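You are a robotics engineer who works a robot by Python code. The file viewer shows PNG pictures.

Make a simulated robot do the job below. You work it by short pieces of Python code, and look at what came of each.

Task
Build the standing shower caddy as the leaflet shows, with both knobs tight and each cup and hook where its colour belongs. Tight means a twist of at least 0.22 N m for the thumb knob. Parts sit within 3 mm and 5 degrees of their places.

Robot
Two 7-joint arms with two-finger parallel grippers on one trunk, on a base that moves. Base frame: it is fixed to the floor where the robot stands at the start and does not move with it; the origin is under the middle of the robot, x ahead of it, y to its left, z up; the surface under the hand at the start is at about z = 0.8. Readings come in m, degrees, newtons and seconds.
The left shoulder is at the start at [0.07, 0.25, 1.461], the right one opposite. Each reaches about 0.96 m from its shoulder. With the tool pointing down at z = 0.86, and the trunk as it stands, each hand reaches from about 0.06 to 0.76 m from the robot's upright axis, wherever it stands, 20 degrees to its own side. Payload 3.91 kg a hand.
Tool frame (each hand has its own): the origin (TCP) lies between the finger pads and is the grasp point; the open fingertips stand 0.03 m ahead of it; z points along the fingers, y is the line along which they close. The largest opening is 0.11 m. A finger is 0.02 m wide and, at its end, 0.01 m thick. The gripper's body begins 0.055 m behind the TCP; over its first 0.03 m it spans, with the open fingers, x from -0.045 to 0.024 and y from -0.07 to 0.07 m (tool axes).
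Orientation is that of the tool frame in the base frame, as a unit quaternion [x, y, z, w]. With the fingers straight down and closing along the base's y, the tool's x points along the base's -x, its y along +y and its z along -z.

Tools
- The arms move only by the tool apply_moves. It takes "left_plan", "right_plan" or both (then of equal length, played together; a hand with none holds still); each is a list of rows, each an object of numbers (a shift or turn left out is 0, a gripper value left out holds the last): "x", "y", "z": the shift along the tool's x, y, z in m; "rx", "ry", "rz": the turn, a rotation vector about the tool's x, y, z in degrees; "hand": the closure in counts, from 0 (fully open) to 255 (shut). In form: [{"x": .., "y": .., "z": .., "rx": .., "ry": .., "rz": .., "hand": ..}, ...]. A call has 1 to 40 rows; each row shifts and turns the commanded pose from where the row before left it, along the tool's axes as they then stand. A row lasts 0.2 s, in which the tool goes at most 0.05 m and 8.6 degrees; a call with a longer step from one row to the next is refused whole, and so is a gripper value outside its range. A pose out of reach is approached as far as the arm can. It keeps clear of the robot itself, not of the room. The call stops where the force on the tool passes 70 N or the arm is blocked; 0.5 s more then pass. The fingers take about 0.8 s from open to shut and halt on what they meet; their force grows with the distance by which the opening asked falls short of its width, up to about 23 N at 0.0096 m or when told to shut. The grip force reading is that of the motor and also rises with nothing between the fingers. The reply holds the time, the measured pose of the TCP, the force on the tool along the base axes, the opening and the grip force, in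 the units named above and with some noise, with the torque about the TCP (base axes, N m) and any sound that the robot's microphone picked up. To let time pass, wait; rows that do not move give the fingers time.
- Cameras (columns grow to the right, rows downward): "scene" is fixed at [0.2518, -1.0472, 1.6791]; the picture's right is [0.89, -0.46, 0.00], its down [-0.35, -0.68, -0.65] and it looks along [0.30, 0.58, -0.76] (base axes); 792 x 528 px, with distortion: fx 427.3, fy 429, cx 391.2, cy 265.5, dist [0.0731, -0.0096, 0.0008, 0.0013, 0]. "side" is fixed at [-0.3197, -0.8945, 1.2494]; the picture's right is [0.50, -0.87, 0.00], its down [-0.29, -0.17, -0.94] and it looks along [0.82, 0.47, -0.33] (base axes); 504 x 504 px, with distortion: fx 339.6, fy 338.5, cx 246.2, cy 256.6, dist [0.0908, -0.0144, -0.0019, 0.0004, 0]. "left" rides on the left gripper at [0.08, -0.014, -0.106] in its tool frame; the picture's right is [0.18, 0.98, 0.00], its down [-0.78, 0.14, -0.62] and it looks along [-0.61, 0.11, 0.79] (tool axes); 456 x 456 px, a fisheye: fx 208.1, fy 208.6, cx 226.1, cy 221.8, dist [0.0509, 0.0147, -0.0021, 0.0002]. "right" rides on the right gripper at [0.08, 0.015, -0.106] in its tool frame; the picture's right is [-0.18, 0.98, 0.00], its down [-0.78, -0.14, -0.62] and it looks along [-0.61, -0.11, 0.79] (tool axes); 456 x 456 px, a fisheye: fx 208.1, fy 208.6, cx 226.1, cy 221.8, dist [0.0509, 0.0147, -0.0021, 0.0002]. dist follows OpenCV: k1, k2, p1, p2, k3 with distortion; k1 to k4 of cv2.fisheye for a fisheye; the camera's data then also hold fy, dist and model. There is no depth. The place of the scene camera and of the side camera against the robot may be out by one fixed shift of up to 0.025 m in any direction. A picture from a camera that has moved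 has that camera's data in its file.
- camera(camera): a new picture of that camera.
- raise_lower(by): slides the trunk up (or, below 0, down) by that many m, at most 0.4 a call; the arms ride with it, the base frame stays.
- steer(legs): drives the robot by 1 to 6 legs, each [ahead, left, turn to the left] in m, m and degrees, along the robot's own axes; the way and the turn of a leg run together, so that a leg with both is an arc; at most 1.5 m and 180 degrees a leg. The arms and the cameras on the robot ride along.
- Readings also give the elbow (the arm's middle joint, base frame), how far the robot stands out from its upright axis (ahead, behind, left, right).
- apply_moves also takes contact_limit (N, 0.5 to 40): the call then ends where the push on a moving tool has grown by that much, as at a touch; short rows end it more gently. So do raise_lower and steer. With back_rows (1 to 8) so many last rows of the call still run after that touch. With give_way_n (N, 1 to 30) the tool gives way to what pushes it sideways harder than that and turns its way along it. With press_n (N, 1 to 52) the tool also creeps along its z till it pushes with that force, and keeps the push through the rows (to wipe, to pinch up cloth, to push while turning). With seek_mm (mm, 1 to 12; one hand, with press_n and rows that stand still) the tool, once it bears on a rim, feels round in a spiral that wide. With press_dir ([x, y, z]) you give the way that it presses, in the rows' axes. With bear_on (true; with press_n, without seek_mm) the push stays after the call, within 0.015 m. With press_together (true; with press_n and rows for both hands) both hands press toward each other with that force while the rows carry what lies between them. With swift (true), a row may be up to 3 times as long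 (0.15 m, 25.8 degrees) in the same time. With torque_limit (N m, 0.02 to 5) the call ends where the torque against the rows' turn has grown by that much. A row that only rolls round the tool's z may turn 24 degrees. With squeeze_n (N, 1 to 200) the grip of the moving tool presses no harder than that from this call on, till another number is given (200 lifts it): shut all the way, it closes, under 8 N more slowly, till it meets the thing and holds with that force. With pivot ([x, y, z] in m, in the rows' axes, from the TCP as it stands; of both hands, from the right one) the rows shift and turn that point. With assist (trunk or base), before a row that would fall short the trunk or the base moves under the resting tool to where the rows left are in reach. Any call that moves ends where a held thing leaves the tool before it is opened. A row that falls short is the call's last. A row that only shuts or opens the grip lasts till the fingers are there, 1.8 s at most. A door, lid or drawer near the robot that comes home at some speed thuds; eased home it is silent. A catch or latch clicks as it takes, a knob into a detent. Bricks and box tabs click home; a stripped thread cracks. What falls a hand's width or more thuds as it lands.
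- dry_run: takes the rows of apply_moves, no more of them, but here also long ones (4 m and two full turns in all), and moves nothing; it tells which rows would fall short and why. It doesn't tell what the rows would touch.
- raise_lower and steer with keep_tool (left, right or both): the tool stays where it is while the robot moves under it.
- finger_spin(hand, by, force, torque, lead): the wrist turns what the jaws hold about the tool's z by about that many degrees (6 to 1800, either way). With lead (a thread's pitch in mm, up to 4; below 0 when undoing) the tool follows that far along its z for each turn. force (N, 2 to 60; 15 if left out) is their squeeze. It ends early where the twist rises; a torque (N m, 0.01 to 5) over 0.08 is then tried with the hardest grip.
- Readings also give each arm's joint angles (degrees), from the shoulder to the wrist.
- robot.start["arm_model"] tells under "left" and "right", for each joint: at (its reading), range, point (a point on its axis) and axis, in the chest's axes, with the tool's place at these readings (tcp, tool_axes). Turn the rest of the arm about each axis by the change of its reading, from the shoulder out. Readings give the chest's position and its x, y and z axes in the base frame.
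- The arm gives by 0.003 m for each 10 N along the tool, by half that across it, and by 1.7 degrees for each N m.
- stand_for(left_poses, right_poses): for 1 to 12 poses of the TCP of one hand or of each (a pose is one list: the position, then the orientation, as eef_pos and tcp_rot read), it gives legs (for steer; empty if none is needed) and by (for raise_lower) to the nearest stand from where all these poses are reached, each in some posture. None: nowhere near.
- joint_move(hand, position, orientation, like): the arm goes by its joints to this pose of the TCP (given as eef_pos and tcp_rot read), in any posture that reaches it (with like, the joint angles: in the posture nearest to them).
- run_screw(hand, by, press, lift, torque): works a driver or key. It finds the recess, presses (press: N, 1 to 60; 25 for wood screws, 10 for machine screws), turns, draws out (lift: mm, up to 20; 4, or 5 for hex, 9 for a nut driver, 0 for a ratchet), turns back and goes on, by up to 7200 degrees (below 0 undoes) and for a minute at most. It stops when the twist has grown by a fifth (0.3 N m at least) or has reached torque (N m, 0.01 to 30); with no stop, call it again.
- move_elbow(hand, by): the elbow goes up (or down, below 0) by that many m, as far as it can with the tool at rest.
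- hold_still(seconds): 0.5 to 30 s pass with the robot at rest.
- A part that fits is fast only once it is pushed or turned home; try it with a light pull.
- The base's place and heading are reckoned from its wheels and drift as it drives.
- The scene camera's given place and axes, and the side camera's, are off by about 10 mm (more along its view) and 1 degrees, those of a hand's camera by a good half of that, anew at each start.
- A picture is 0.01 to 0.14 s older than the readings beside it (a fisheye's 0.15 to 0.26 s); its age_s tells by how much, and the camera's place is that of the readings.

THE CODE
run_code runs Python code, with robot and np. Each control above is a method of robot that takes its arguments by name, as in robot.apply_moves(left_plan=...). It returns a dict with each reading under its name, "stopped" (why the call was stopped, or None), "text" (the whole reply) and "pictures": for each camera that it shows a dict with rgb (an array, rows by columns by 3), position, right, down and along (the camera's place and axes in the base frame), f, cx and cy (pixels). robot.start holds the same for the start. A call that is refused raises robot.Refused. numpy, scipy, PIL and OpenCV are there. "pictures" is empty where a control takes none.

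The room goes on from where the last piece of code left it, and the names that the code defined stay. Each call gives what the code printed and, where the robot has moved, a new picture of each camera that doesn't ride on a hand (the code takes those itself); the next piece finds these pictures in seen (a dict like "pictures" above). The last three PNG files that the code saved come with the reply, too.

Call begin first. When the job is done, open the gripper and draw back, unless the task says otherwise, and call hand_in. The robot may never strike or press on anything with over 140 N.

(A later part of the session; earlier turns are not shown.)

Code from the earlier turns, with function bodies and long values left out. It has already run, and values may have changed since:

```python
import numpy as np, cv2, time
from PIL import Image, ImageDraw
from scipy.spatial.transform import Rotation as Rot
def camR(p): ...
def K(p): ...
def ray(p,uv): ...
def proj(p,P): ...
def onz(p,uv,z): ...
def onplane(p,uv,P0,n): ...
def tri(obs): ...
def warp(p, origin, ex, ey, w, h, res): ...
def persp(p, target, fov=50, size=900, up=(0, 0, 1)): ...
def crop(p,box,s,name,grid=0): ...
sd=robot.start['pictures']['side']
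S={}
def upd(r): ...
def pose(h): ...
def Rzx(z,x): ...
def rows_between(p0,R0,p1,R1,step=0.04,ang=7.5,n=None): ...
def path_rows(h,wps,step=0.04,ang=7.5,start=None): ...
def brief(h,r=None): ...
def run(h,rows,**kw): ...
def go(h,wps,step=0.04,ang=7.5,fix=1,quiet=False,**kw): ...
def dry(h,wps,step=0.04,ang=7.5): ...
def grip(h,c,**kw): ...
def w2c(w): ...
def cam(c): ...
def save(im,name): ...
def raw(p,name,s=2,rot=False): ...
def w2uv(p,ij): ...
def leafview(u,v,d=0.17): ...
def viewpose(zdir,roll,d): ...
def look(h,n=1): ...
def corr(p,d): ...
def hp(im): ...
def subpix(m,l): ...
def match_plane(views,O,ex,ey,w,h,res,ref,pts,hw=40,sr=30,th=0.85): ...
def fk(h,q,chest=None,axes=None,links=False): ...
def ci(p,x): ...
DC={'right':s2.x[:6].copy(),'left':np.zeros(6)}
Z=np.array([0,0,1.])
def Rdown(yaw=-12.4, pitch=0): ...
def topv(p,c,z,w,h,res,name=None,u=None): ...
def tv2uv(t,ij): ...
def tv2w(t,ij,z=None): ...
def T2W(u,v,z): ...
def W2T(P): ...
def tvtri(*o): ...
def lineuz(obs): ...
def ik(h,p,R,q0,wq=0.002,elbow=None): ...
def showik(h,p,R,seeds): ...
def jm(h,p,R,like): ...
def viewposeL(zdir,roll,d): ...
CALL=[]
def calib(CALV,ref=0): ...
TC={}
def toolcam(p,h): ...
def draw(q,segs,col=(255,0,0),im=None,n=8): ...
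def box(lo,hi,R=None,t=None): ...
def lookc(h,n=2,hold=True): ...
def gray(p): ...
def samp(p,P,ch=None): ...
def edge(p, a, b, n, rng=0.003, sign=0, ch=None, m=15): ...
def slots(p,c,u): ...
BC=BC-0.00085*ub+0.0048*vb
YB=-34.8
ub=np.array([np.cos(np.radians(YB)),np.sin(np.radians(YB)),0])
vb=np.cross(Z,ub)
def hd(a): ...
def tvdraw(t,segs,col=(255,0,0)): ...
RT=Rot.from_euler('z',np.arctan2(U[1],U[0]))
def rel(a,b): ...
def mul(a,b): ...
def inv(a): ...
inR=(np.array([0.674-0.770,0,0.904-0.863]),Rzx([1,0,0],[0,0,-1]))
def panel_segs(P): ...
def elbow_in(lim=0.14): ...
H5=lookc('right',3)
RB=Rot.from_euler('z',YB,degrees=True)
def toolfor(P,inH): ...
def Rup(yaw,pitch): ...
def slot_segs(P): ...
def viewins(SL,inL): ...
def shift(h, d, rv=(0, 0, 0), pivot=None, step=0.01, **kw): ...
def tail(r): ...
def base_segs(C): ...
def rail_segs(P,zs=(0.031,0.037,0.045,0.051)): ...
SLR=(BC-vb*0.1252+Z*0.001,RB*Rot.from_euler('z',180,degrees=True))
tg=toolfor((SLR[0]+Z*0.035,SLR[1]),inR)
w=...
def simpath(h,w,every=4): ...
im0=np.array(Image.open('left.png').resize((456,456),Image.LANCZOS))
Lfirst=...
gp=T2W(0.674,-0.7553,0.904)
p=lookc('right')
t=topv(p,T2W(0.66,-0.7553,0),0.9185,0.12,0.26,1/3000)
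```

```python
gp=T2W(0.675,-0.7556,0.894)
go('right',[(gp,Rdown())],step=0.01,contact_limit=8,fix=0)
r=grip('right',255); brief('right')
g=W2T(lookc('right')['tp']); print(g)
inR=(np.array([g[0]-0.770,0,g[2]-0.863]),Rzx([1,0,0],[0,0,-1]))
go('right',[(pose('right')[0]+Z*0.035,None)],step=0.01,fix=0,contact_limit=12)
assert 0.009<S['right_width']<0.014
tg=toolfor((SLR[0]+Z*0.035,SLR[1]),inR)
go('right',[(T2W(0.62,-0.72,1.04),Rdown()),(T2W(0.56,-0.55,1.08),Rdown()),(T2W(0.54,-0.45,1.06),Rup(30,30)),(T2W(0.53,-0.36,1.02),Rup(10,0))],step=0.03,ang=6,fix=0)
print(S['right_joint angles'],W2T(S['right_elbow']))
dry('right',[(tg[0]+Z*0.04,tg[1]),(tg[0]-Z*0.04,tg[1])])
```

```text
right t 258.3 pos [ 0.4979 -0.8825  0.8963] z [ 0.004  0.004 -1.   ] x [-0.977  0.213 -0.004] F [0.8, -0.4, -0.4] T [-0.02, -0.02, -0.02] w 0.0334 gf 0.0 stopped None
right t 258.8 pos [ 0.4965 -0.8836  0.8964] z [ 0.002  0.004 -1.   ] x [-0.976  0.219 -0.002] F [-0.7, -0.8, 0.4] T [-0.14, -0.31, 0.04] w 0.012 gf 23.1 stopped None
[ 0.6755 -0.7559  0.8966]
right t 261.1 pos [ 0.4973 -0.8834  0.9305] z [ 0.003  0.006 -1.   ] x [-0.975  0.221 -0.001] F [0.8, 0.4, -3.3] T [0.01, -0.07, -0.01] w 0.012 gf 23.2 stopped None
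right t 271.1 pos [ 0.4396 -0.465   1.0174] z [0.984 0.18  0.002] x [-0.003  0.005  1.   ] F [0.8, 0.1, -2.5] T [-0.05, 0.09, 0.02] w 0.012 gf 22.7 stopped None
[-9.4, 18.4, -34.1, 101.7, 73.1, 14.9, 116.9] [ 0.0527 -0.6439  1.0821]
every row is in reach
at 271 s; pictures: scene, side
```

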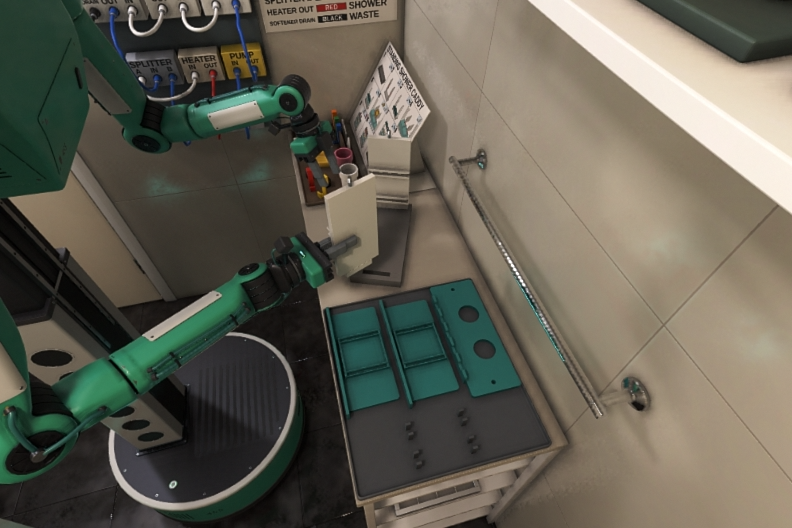

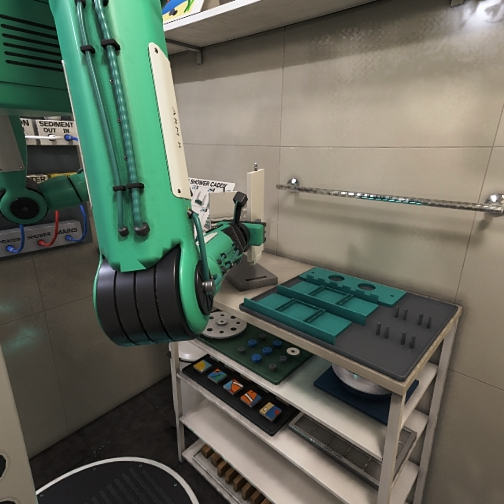

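```python
go('right',[(tg[0]+Z*0.04,tg[1]),tg],step=0.02,ang=5)
print(S['right_joint angles'],W2T(S['right_elbow']))
go('left',[(T2W(0.56,-0.10,0.945),Rdown(-88,30))],step=0.02,fix=0); print(S['left_joint angles'],W2T(S['left_elbow']))
def viewins2(SL,inH):
    A=lookc('right',3); B=lookc('left',3,hold=False)
    P=mul((A['tp'],A['R']),inH)
    qa=persp(A,SL[0]+Z*0.03,45,800); qb=persp(B,SL[0]+Z*0.015,26,800)
    ims=[draw(q,slot_segs(SL),(0,255,0),draw(q,panel_segs(P))) for q in(qa,qb)]
    save(np.vstack([np.hstack(ims),np.hstack([qa['rgb'],qb['rgb']])[200:650]]),'a.png'); rr=rel((SL[0],RB),(P[0],P[1]*Rot.from_euler('z',180,degrees=True))); print('panel in base axes',(rr[0]*1000).round(1),np.degrees(rr[1].as_rotvec()).round(2))
    return A,B,qa,qb
A,B,qa,qb=viewins2(SLR,inR)
```

```text
right t 275.8 pos [ 0.507  -0.4118  0.9528] z [ 0.819 -0.573  0.003] x [-0.     0.004  1.   ] F [0.8, 0.1, -2.6] T [0.01, 0.06, -0.01] w 0.012 gf 23.3 stopped None
[3.7, -9.2, -39.2, 66.1, 77.5, 64.8, 106.7] [ 0.1406 -0.4516  1.0695]
left t 277.7 pos [ 0.524  -0.2205  0.9441] z [ 0.021 -0.501 -0.865] x [-0.029  0.865 -0.501] F [-1.1, -0.1, 0.2] T [-0.02, 0.02, 0.0] w 0.0498 gf 0.0 stopped None
[9.2, 19.7, -18.5, 93.6, 46.6, -79.3, -57.9] [0.1821 0.1    1.0905]
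panel in base axes [ 2.   0.1 35.4] [-0.19 -0.12 -0.1 ]
at 278 s; pictures: scene, side, a.png
```

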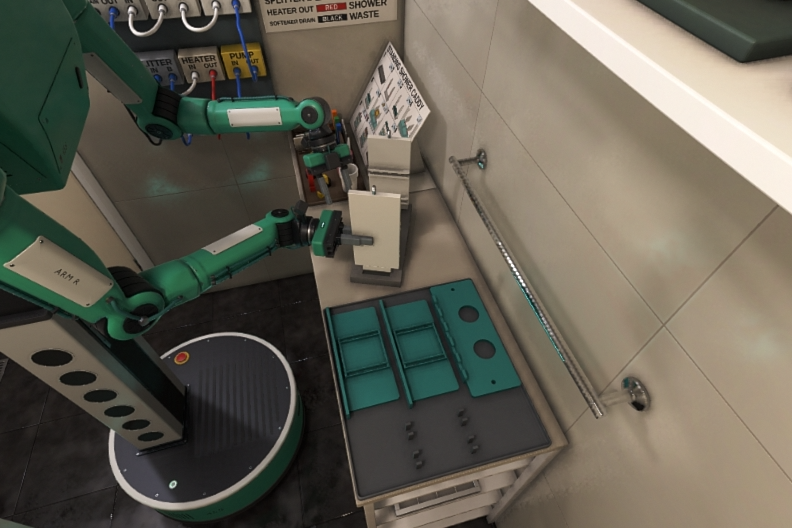

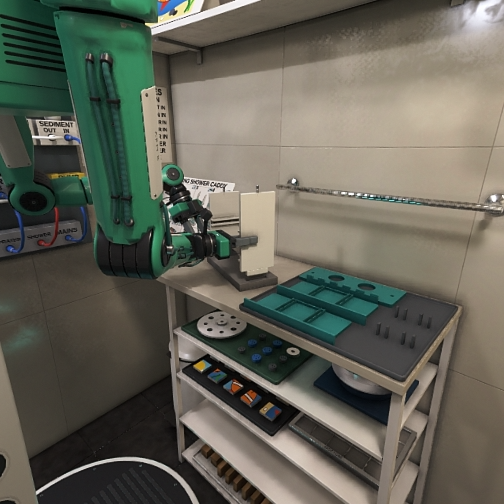

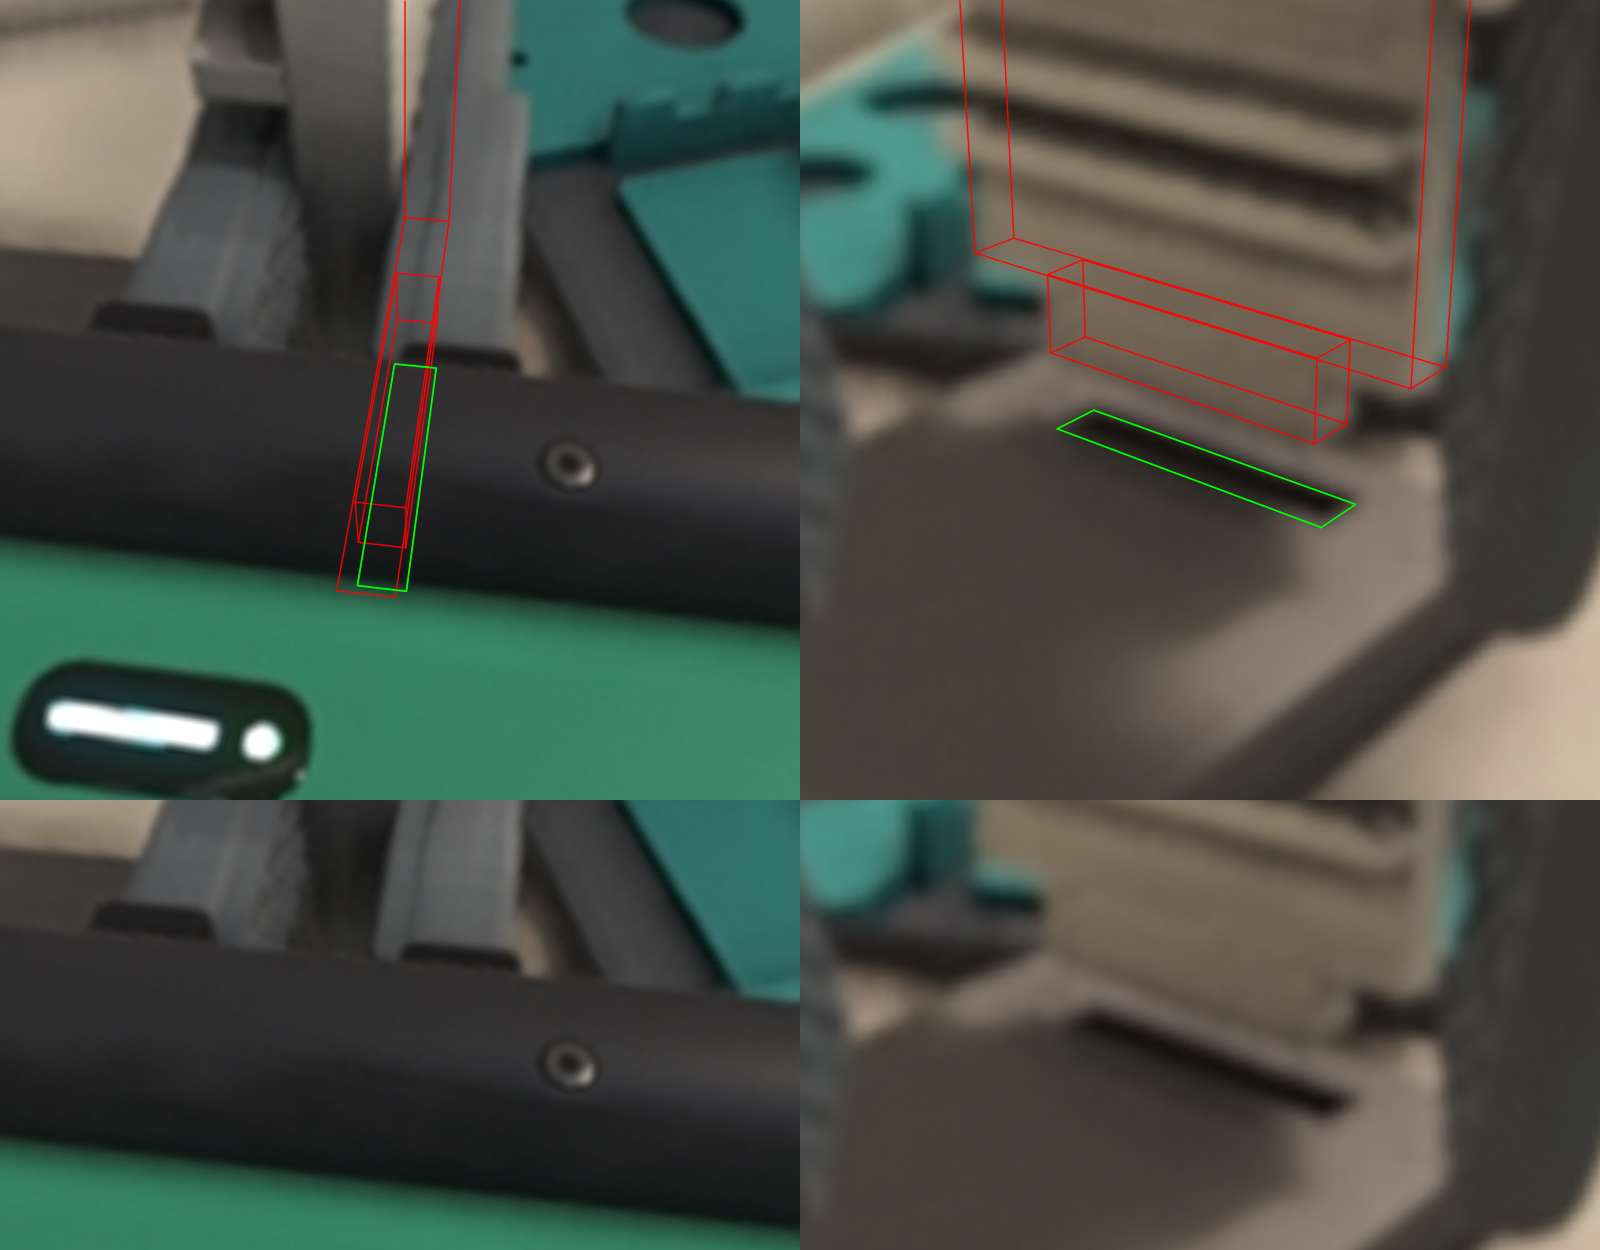

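```python
def viewins2(SL,inH):
    A=lookc('right',1); B=lookc('left',3,hold=False)
    P=mul((A['tp'],A['R']),inH)
    qb=persp(B,SL[0]+Z*0.015,26,700)
    save(np.hstack([draw(qb,slot_segs(SL),(0,255,0),draw(qb,panel_segs(P))),qb['rgb']]),'a.png'); rr=rel((SL[0],RB),(P[0],P[1]*Rot.from_euler('z',180,degrees=True))); print('panel in base axes',(rr[0]*1000).round(1),np.degrees(rr[1].as_rotvec()).round(2))
    return A,B
shift('right',RB.apply([-0.002,0,-0.012])); A,B=viewins2(SLR,inR)
```

```text
panel in base axes [-0.9  1.  20.8] [-0.23 -0.12 -0.16]
at 280 s; pictures: scene, side, a.png
```

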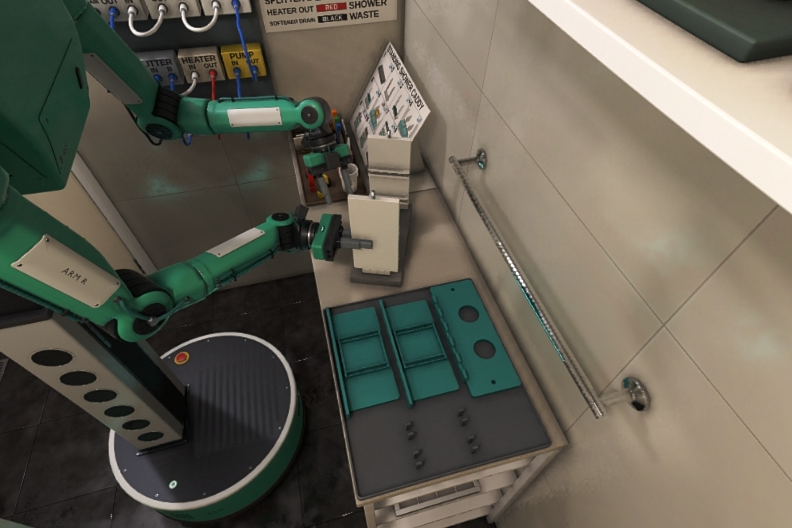

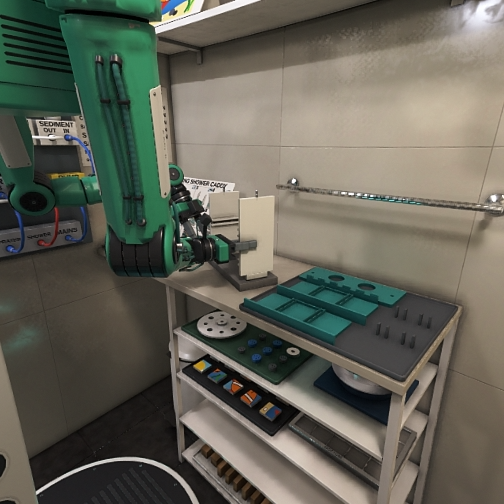

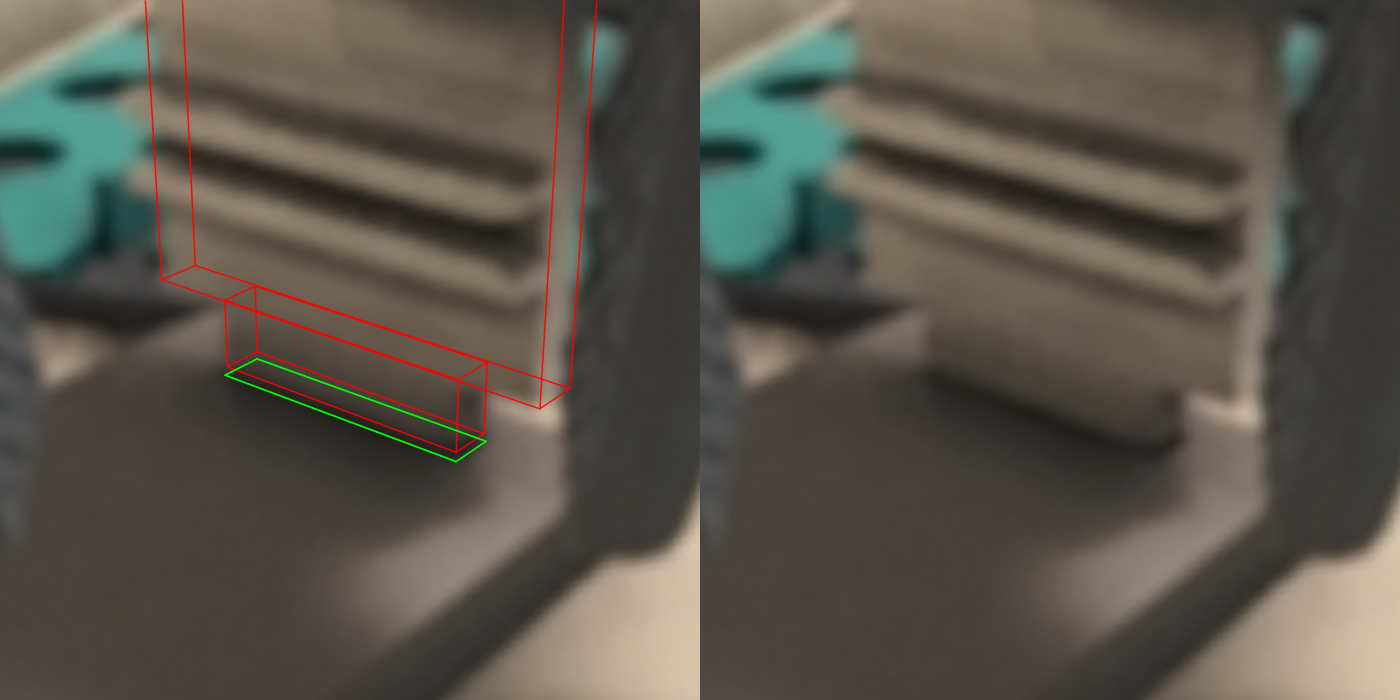

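```python
shift('right',RB.apply([0.0003,-0.0005,0]))
r=shift('right',[0,0,-0.026],step=0.002,contact_limit=5); brief('right')
A,B=viewins2(SLR,inR)
```

```text
STOPPED: stopped in row 13 (right hand): the force on the tool changed by as much as was asked; the commanded pose now lies on the row's line, as far along as the tool got
right t 282.8 pos [ 0.5038 -0.4088  0.9228] z [ 0.82  -0.572  0.003] x [0.    0.006 1.   ] F [0.9, -1.3, -0.2] T [0.07, 0.02, 0.0] w 0.012 gf 23.1 stopped stopped in row 13 (right hand): the force on the tool changed by as much as was asked; the commanded pose now lies on the row's line, as far along as the tool got
panel in base axes [-0.8 -0.9  4.1] [-0.24 -0.18 -0.17]
at 283 s; pictures: scene, side, a.png
```

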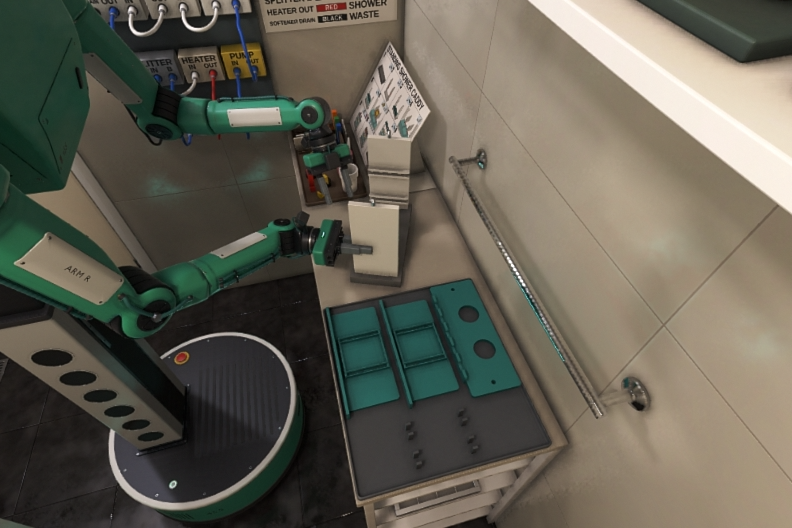

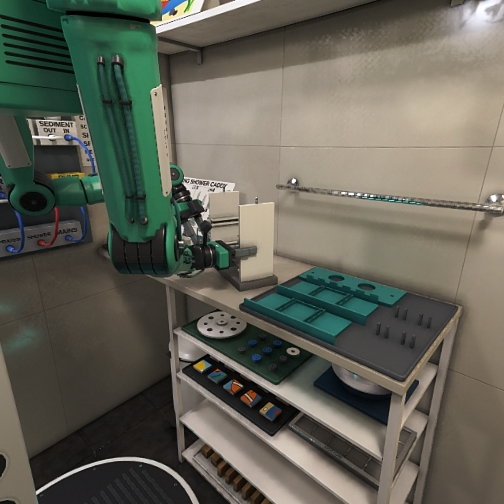

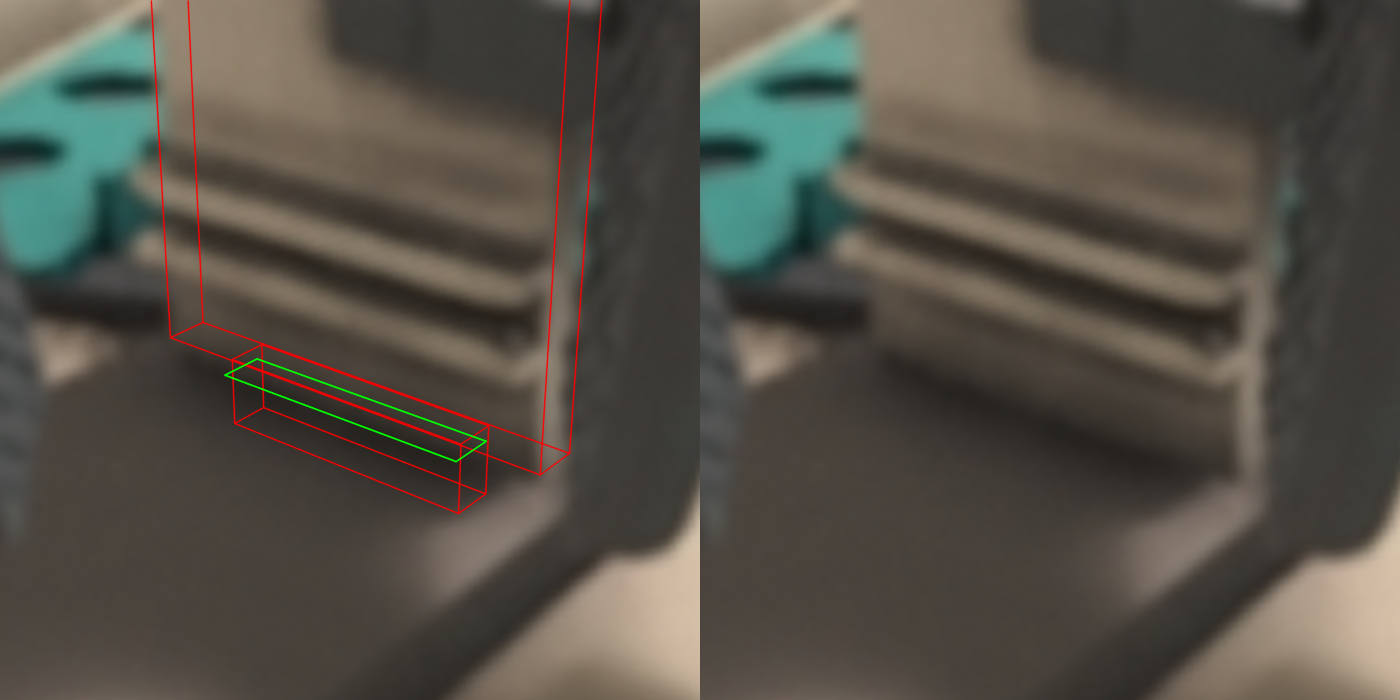

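```python
r=shift('right',[0,0,-0.004],step=0.001,contact_limit=10); brief('right')
r=upd(robot.hold_still(seconds=0.5)); print(r['right_mean force'])
def unload(h,F0=np.zeros(3),tol=1.5,n=4):
    for i in range(n):
        F=np.array(upd(robot.hold_still(seconds=0.5))[h+'_mean force'])-F0
        if np.linalg.norm(F)<tol: break
        z=pose(h)[1].apply([0,0,1]); d=F*0.00015+z*(F@z)*0.00015
        shift(h,d)
    print('force',F+F0)
unload('right')
grip('right',w2c(0.045))
shift('right',-ub*0.09,step=0.02); brief('right')
A=lookc('right',3)
qa=persp(A,SLR[0]+Z*0.12,75,900); save(draw(qa,panel_segs((SLR[0]+Z*0.001,SLR[1]))),'a.png')
```

```text
right t 284.6 pos [ 0.5041 -0.4085  0.9228] z [ 0.821 -0.571  0.001] x [0.003 0.006 1.   ] F [-0.4, -2.7, 8.2] T [0.04, 0.22, 0.01] w 0.012 gf 22.9 stopped None
[-0.73, -1.74, 9.36]
force [ 0.8  -0.06  0.33]
right t 289.7 pos [ 0.4301 -0.3588  0.9218] z [ 0.82  -0.572 -0.001] x [0.002 0.002 1.   ] F [-0.6, 0.4, 0.8] T [-0.02, -0.03, 0.02] w 0.0447 gf 0.0 stopped None
at 290 s; pictures: scene, side, a.png
```

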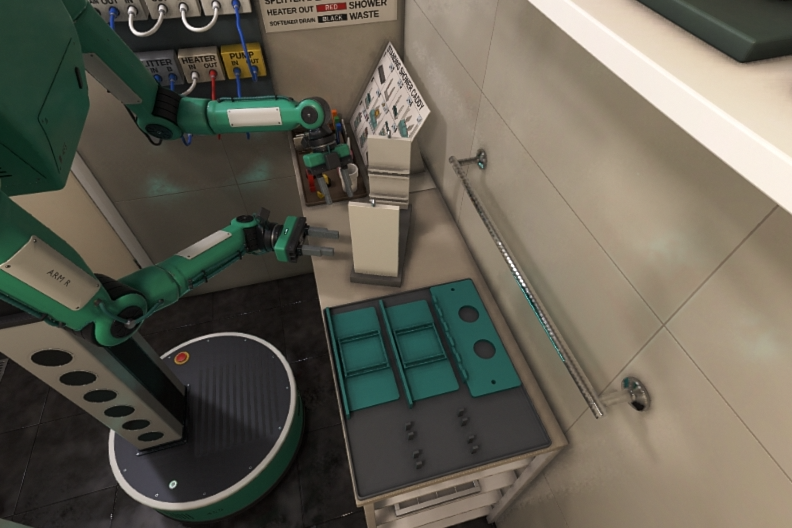

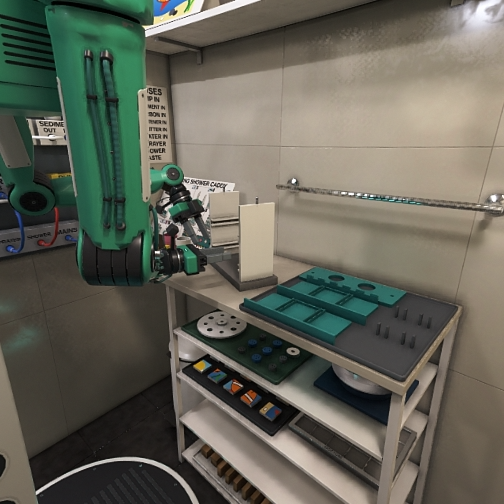

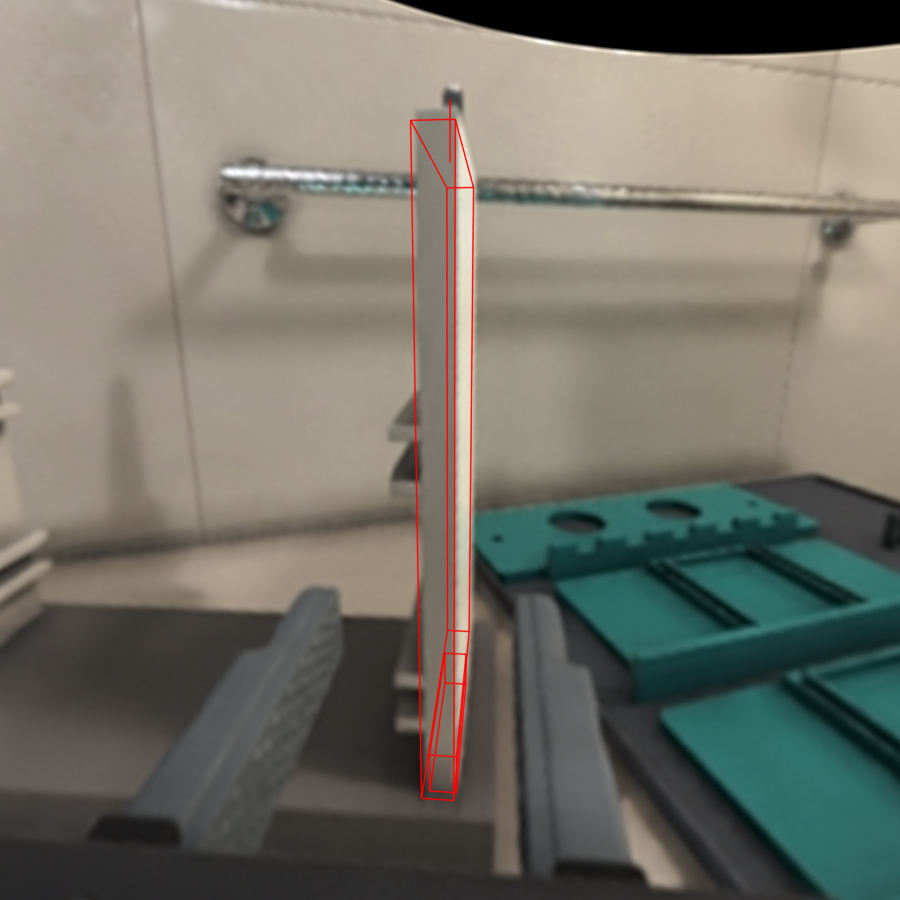

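```python
w=[(T2W(0.48,-0.28,1.0),Rup(-20,0)),(T2W(0.47,-0.45,1.05),Rup(20,15)),(T2W(0.50,-0.55,1.08),Rdown(-12.4,0))]
r=dry('right',w); simpath('right',w,5)
if 'every row' in r['text']:
    go('right',w,fix=0); print(S['right_joint angles'],W2T(S['right_elbow']))
    Rr=Rdown(-88,80); cp=T2W(0.50,-0.10,0.848); tp_=cp-Rr.apply(TC['left']['position']); print(W2T(tp_))
    simpath('left',[(T2W(0.53,-0.17,0.96),Rdown(-88,60)),(tp_,Rr)],3)
```

```text
every row is in reach
[ -3.  -3. -51.  74.  80.  71. 106.] 0.0 [[0.1, -0.49, 1.06], [0.31, -0.21, 0.95]]
[ -7.  28. -50. 111. 107.  41.  87.] 0.0 [[0.07, -0.7, 1.1], [0.29, -0.41, 1.05]]
[  6.  59. -56. 119. 129.  14.  83.] 0.0 [[0.14, -0.86, 1.24], [0.34, -0.58, 1.11]]
[  56.   68. -103.  117.  135.   -0.   69.] 0.0 [[0.24, -0.89, 1.36], [0.4, -0.63, 1.16]]
[  94.   59. -138.  115.  116.  -14.   75.] 0.0 [[0.32, -0.86, 1.46], [0.46, -0.63, 1.21]]
[ 105.   48. -146.  114.   98.  -31.   74.] 0.0 [[0.37, -0.82, 1.52], [0.5, -0.59, 1.25]]
[ 107.   42. -146.  116.   81.  -45.   71.] 0.0 [[0.4, -0.79, 1.53], [0.5, -0.55, 1.27]]
right t 297.1 pos [ 0.3694 -0.6449  1.0776] z [ 0.005  0.006 -1.   ] x [-0.977  0.213 -0.003] F [-1.0, -0.4, 0.0] T [-0.01, 0.0, -0.01] w 0.0447 gf 0.0 stopped None
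[90.9, 53.2, -123.2, 116.8, 74.3, -60.7, 67.4] [ 0.354  -0.8392  1.4525]
[ 0.5347 -0.2022  0.9042]
[  7.  18. -16.  94.  52. -76. -61.] 0.0 [[0.17, 0.09, 1.08], [0.52, -0.01, 1.1]]
[  0.  13. -10.  93.  70. -69. -76.] 0.0 [[0.12, 0.05, 1.07], [0.49, -0.01, 1.05]]
[   3.    4.   -4.   71.   89.  -71. -104.] 0.0 [[0.14, -0.0, 1.06], [0.49, -0.02, 0.94]]
at 297 s; pictures: scene, side
```

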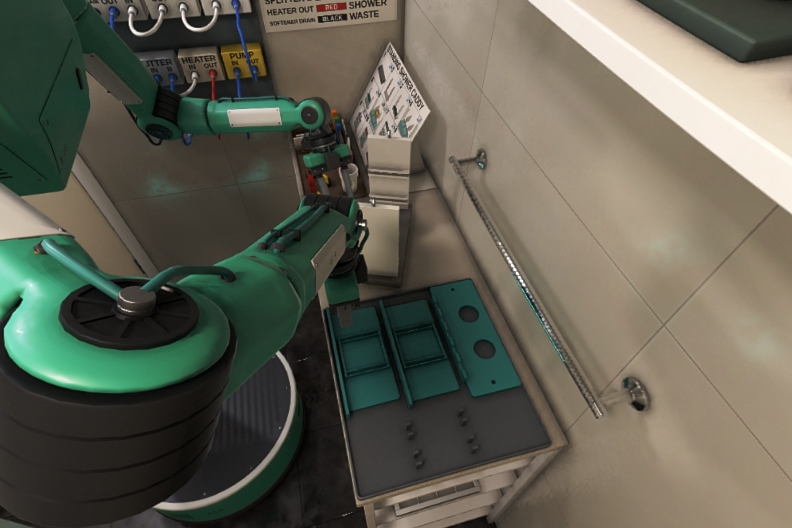

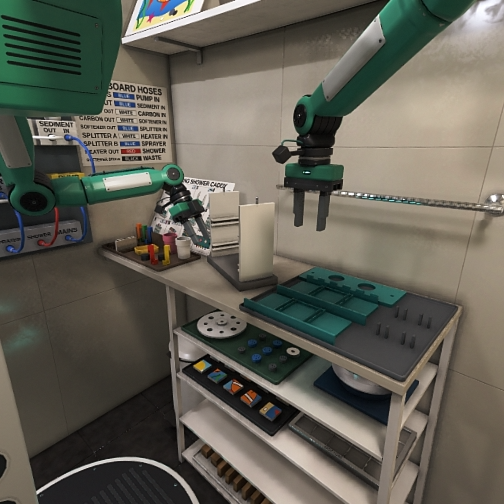

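```python
upd(robot.move_elbow(hand='right',by=-0.18)); print(S['right_joint angles'],W2T(S['right_elbow']))
Rr=Rdown(-78,78); cp=T2W(0.475,-0.115,0.848); tp_=cp-Rr.apply(TC['left']['position']); print(W2T(tp_))
go('left',[(T2W(0.52,-0.18,0.97),Rdown(-80,55)),(tp_+Z*0.03,Rr),(tp_,Rr)],step=0.02,fix=0,contact_limit=10)
B=lookc('left',4)
q=persp(B,SLR[0]+Z*0.012,32,1200)
im=np.clip(q['rgb']*1.4,0,255).astype(np.uint8)
save(np.vstack([im[380:820],draw(q,panel_segs(SLR)[:12]+base_segs((BC,RB)),im=im.copy())[380:820]]),'a.png')
```

```text
[40.7, 54.2, -60.8, 116.7, 60.3, -89.9, 55.0] [ 0.2707 -0.8426  1.2772]
[ 0.5277 -0.2114  0.9005]
left t 307.1 pos [ 0.4717 -0.3196  0.8995] z [ 0.204 -0.955 -0.213] x [-0.043  0.208 -0.977] F [-0.1, -0.6, -0.3] T [0.02, -0.01, 0.04] w 0.0498 gf 0.0 stopped None
at 308 s; pictures: scene, side, a.png
```

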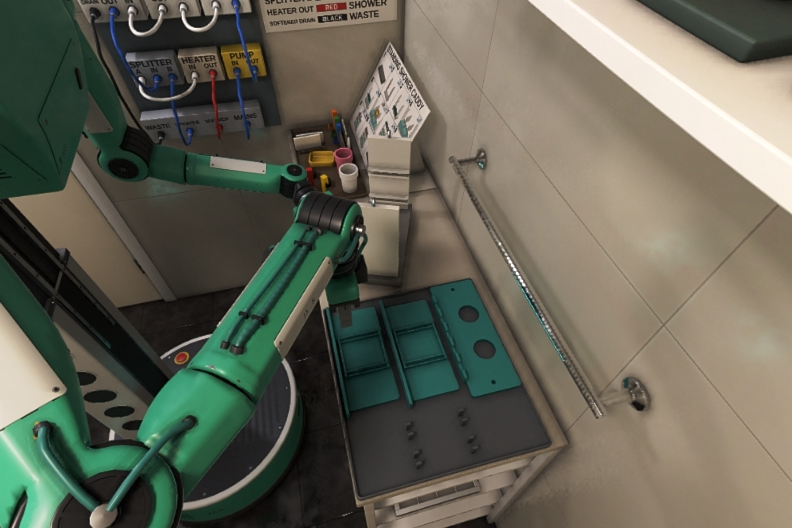

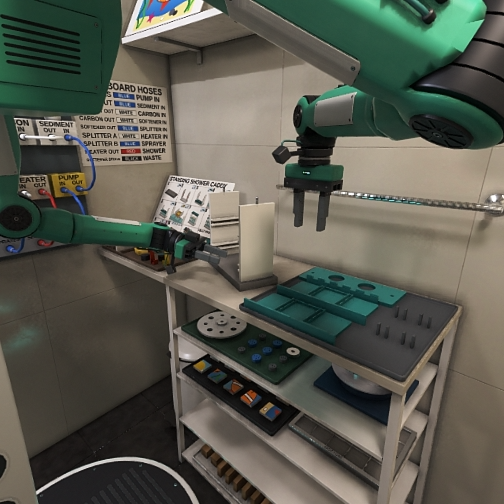

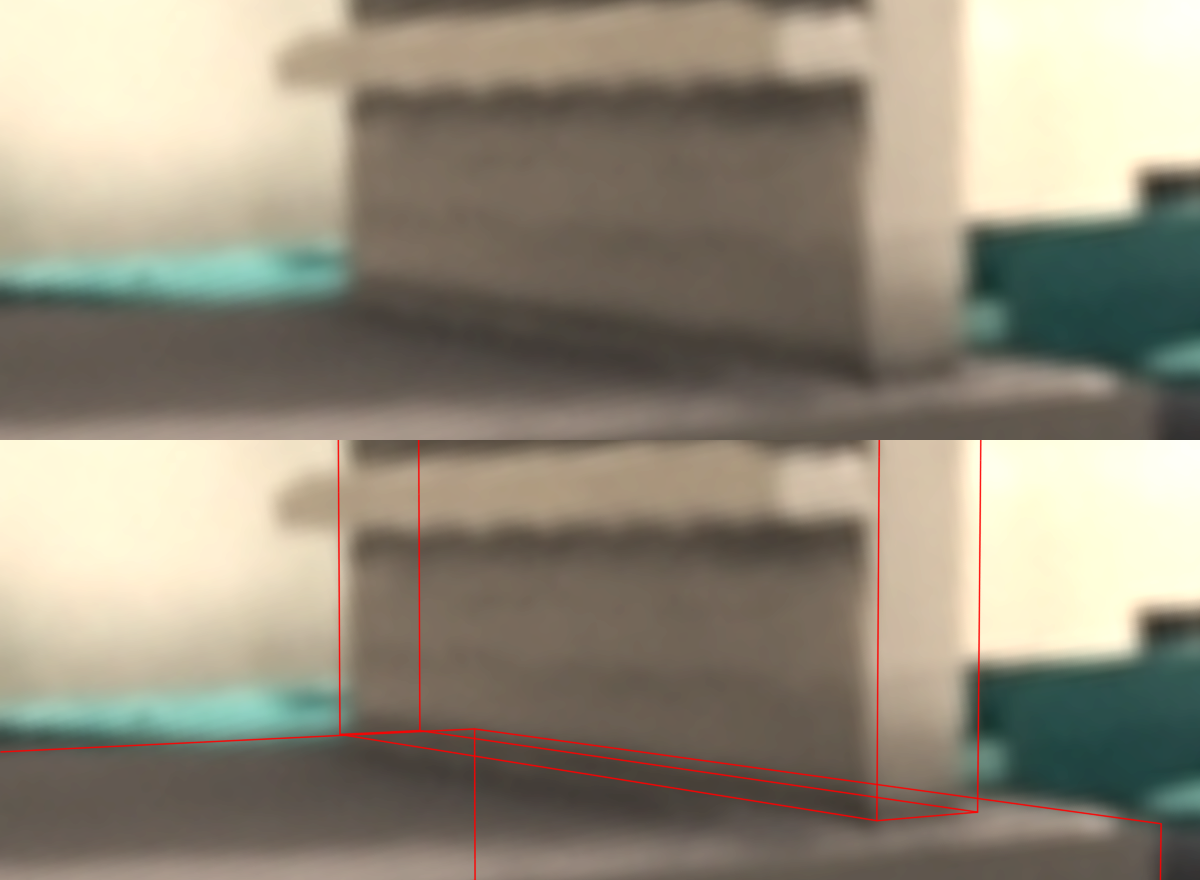

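```python
def rect(p,O,ex,ey,w,h,res):
    return dict(O=np.array(O),ex=np.array(ex),ey=np.array(ey),res=res,p=p,rgb=warp(p,O,ex,ey,int(w/res),int(h/res),res))
def grid(t,step=0.01,lab=None):
    im=t['rgb'].copy(); n=step/t['res']
    for j in range(int(im.shape[0]/n)+1): cv2.line(im,(0,int(round(j*n))),(12,int(round(j*n))),(255,0,0),1)
    return im
go('left',[(pose('left')[0]+Z*0.05,None),(BC-ub*0.10+Z*0.14,Rdown(YB,65))],step=0.025,fix=0); print(S['left_joint angles'],W2T(S['left_elbow']))
grip('left',0)
F1=lookc('left',4)
t=rect(F1,BC-ub*0.053+vb*0.15+Z*0.17,-vb,-Z,0.30,0.19,1/5000); save(grid(t),'a.png'); print((F1['position']-BC)@np.c_[ub,vb,Z])
```

```text
left t 310.7 pos [ 0.5209 -0.2669  0.9634] z [ 0.748 -0.516 -0.418] x [-0.345  0.236 -0.909] F [-0.2, 0.0, -0.5] T [0.01, -0.02, 0.01] w 0.0498 gf 0.1 stopped None
[-12.4, -4.3, -4.1, 101.8, 31.1, -30.5, -40.4] [ 0.0349 -0.0632  1.0634]
[-0.2209 -0.008   0.1132]
at 312 s; pictures: scene, side, a.png
```

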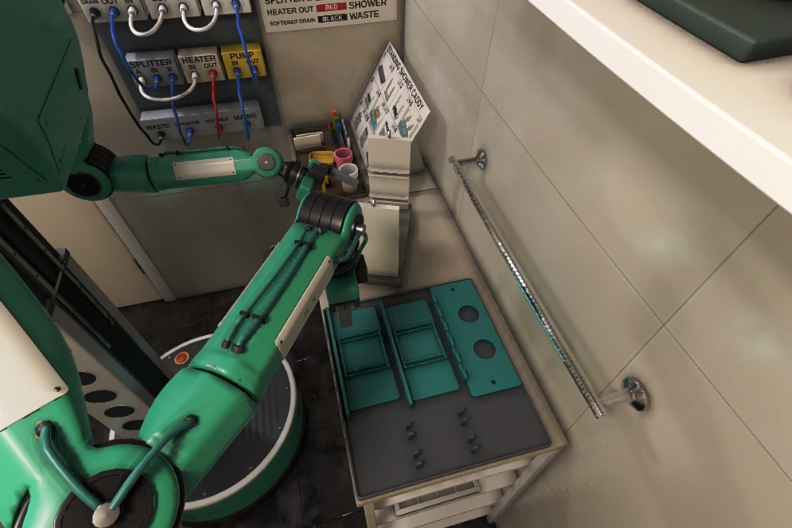

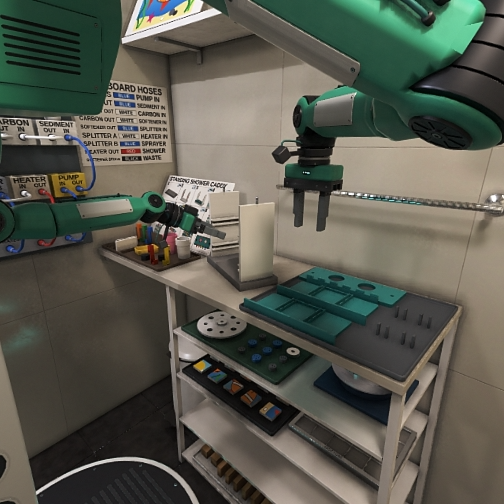

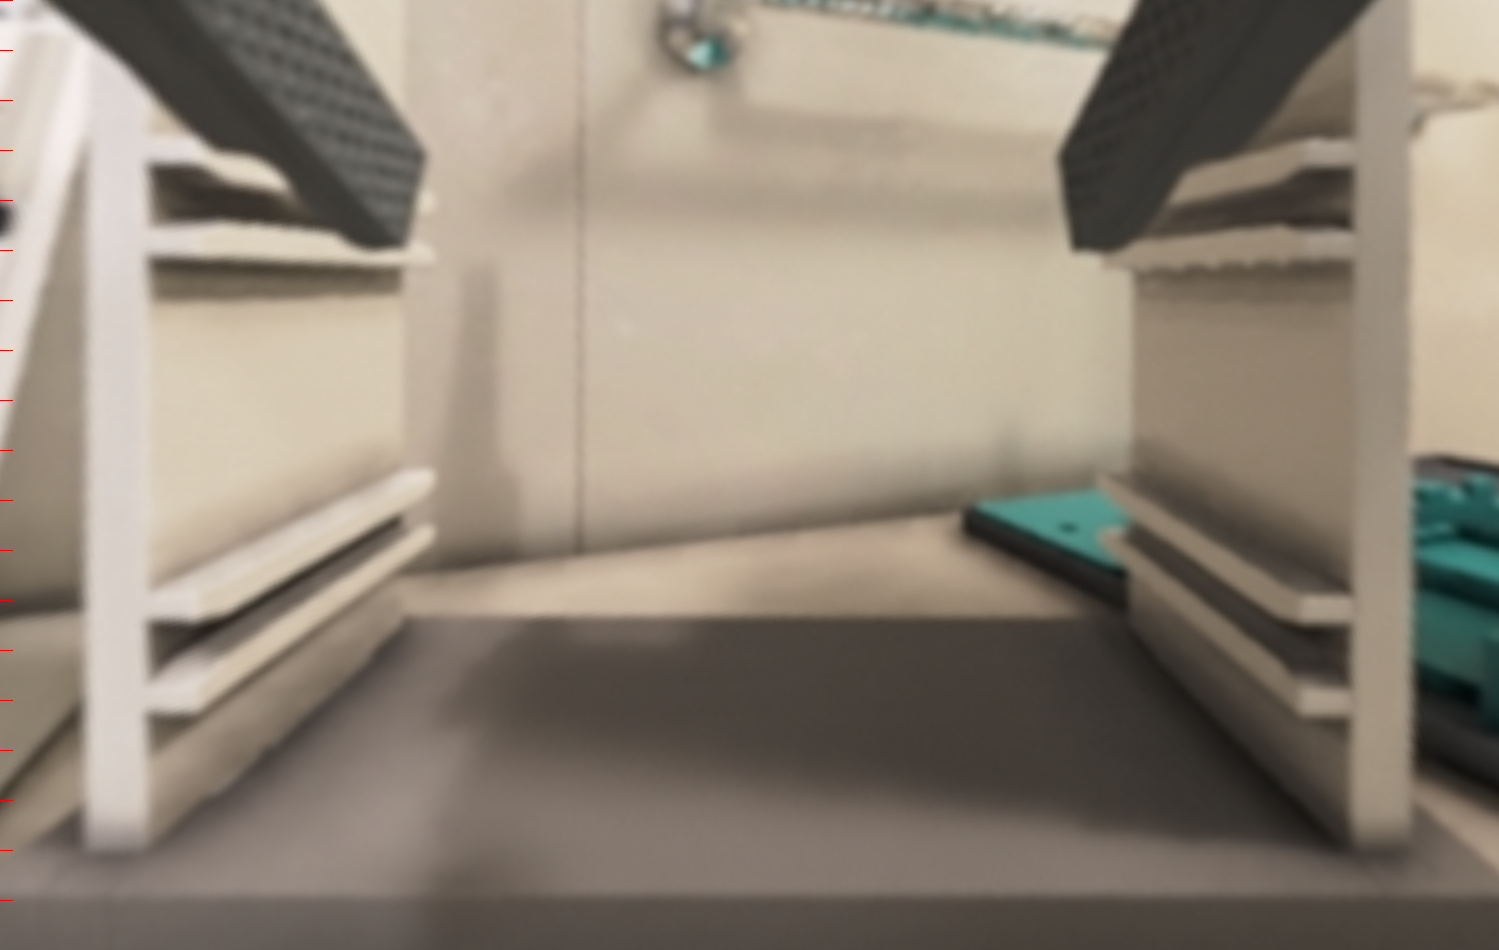

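```python
go('left',[(T2W(0.50,0.0,1.0),Rdown(YB-10,45))],step=0.025,fix=0); print(S['left_joint angles'],W2T(S['left_elbow']))
grip('right',0)
go('right',[(T2W(0.60,-0.50,0.97),Rdown(-12.4,0))],fix=0); S1=lookc('right',3)
go('right',[(T2W(0.55,-0.56,0.98),Rdown(30,0)),(T2W(0.52,-0.52,0.96),Rdown(77.6,0))],fix=0); S2=lookc('right',3)
print(S['right_joint angles'],W2T(S['right_elbow']))
s1=topv(S1,T2W(0.56,-0.51,0),0.835,0.32,0.24,1/4000,'a.png'); s2=topv(S2,T2W(0.56,-0.51,0),0.835,0.32,0.24,1/4000,'b.png')
```

```text
left t 314.1 pos [ 0.4893 -0.1082  0.9994] z [ 0.504 -0.5   -0.705] x [-0.503  0.494 -0.71 ] F [0.2, -0.2, 0.0] T [-0.03, -0.01, -0.04] w 0.1099 gf 0.2 stopped None
[-15.3, 15.6, 5.5, 115.6, 41.0, -62.0, -34.4] [0.0153 0.08   1.0839]
right t 317.1 pos [ 0.4798 -0.6179  0.9712] z [ 0.  0. -1.] x [-0.977  0.213  0.   ] F [0.0, 0.1, 0.1] T [0.0, -0.02, -0.01] w 0.1099 gf 0.1 stopped None
right t 320.8 pos [ 0.3951 -0.6195  0.9579] z [-0.002 -0.001 -1.   ] x [-0.216 -0.976  0.002] F [-0.1, -0.2, 0.5] T [-0.04, -0.01, -0.01] w 0.1099 gf 0.0 stopped None
[45.5, 46.4, -79.6, 101.2, 55.2, -74.4, -33.0] [ 0.3105 -0.8054  1.259 ]
at 321 s; pictures: scene, side, a.png, b.png
```

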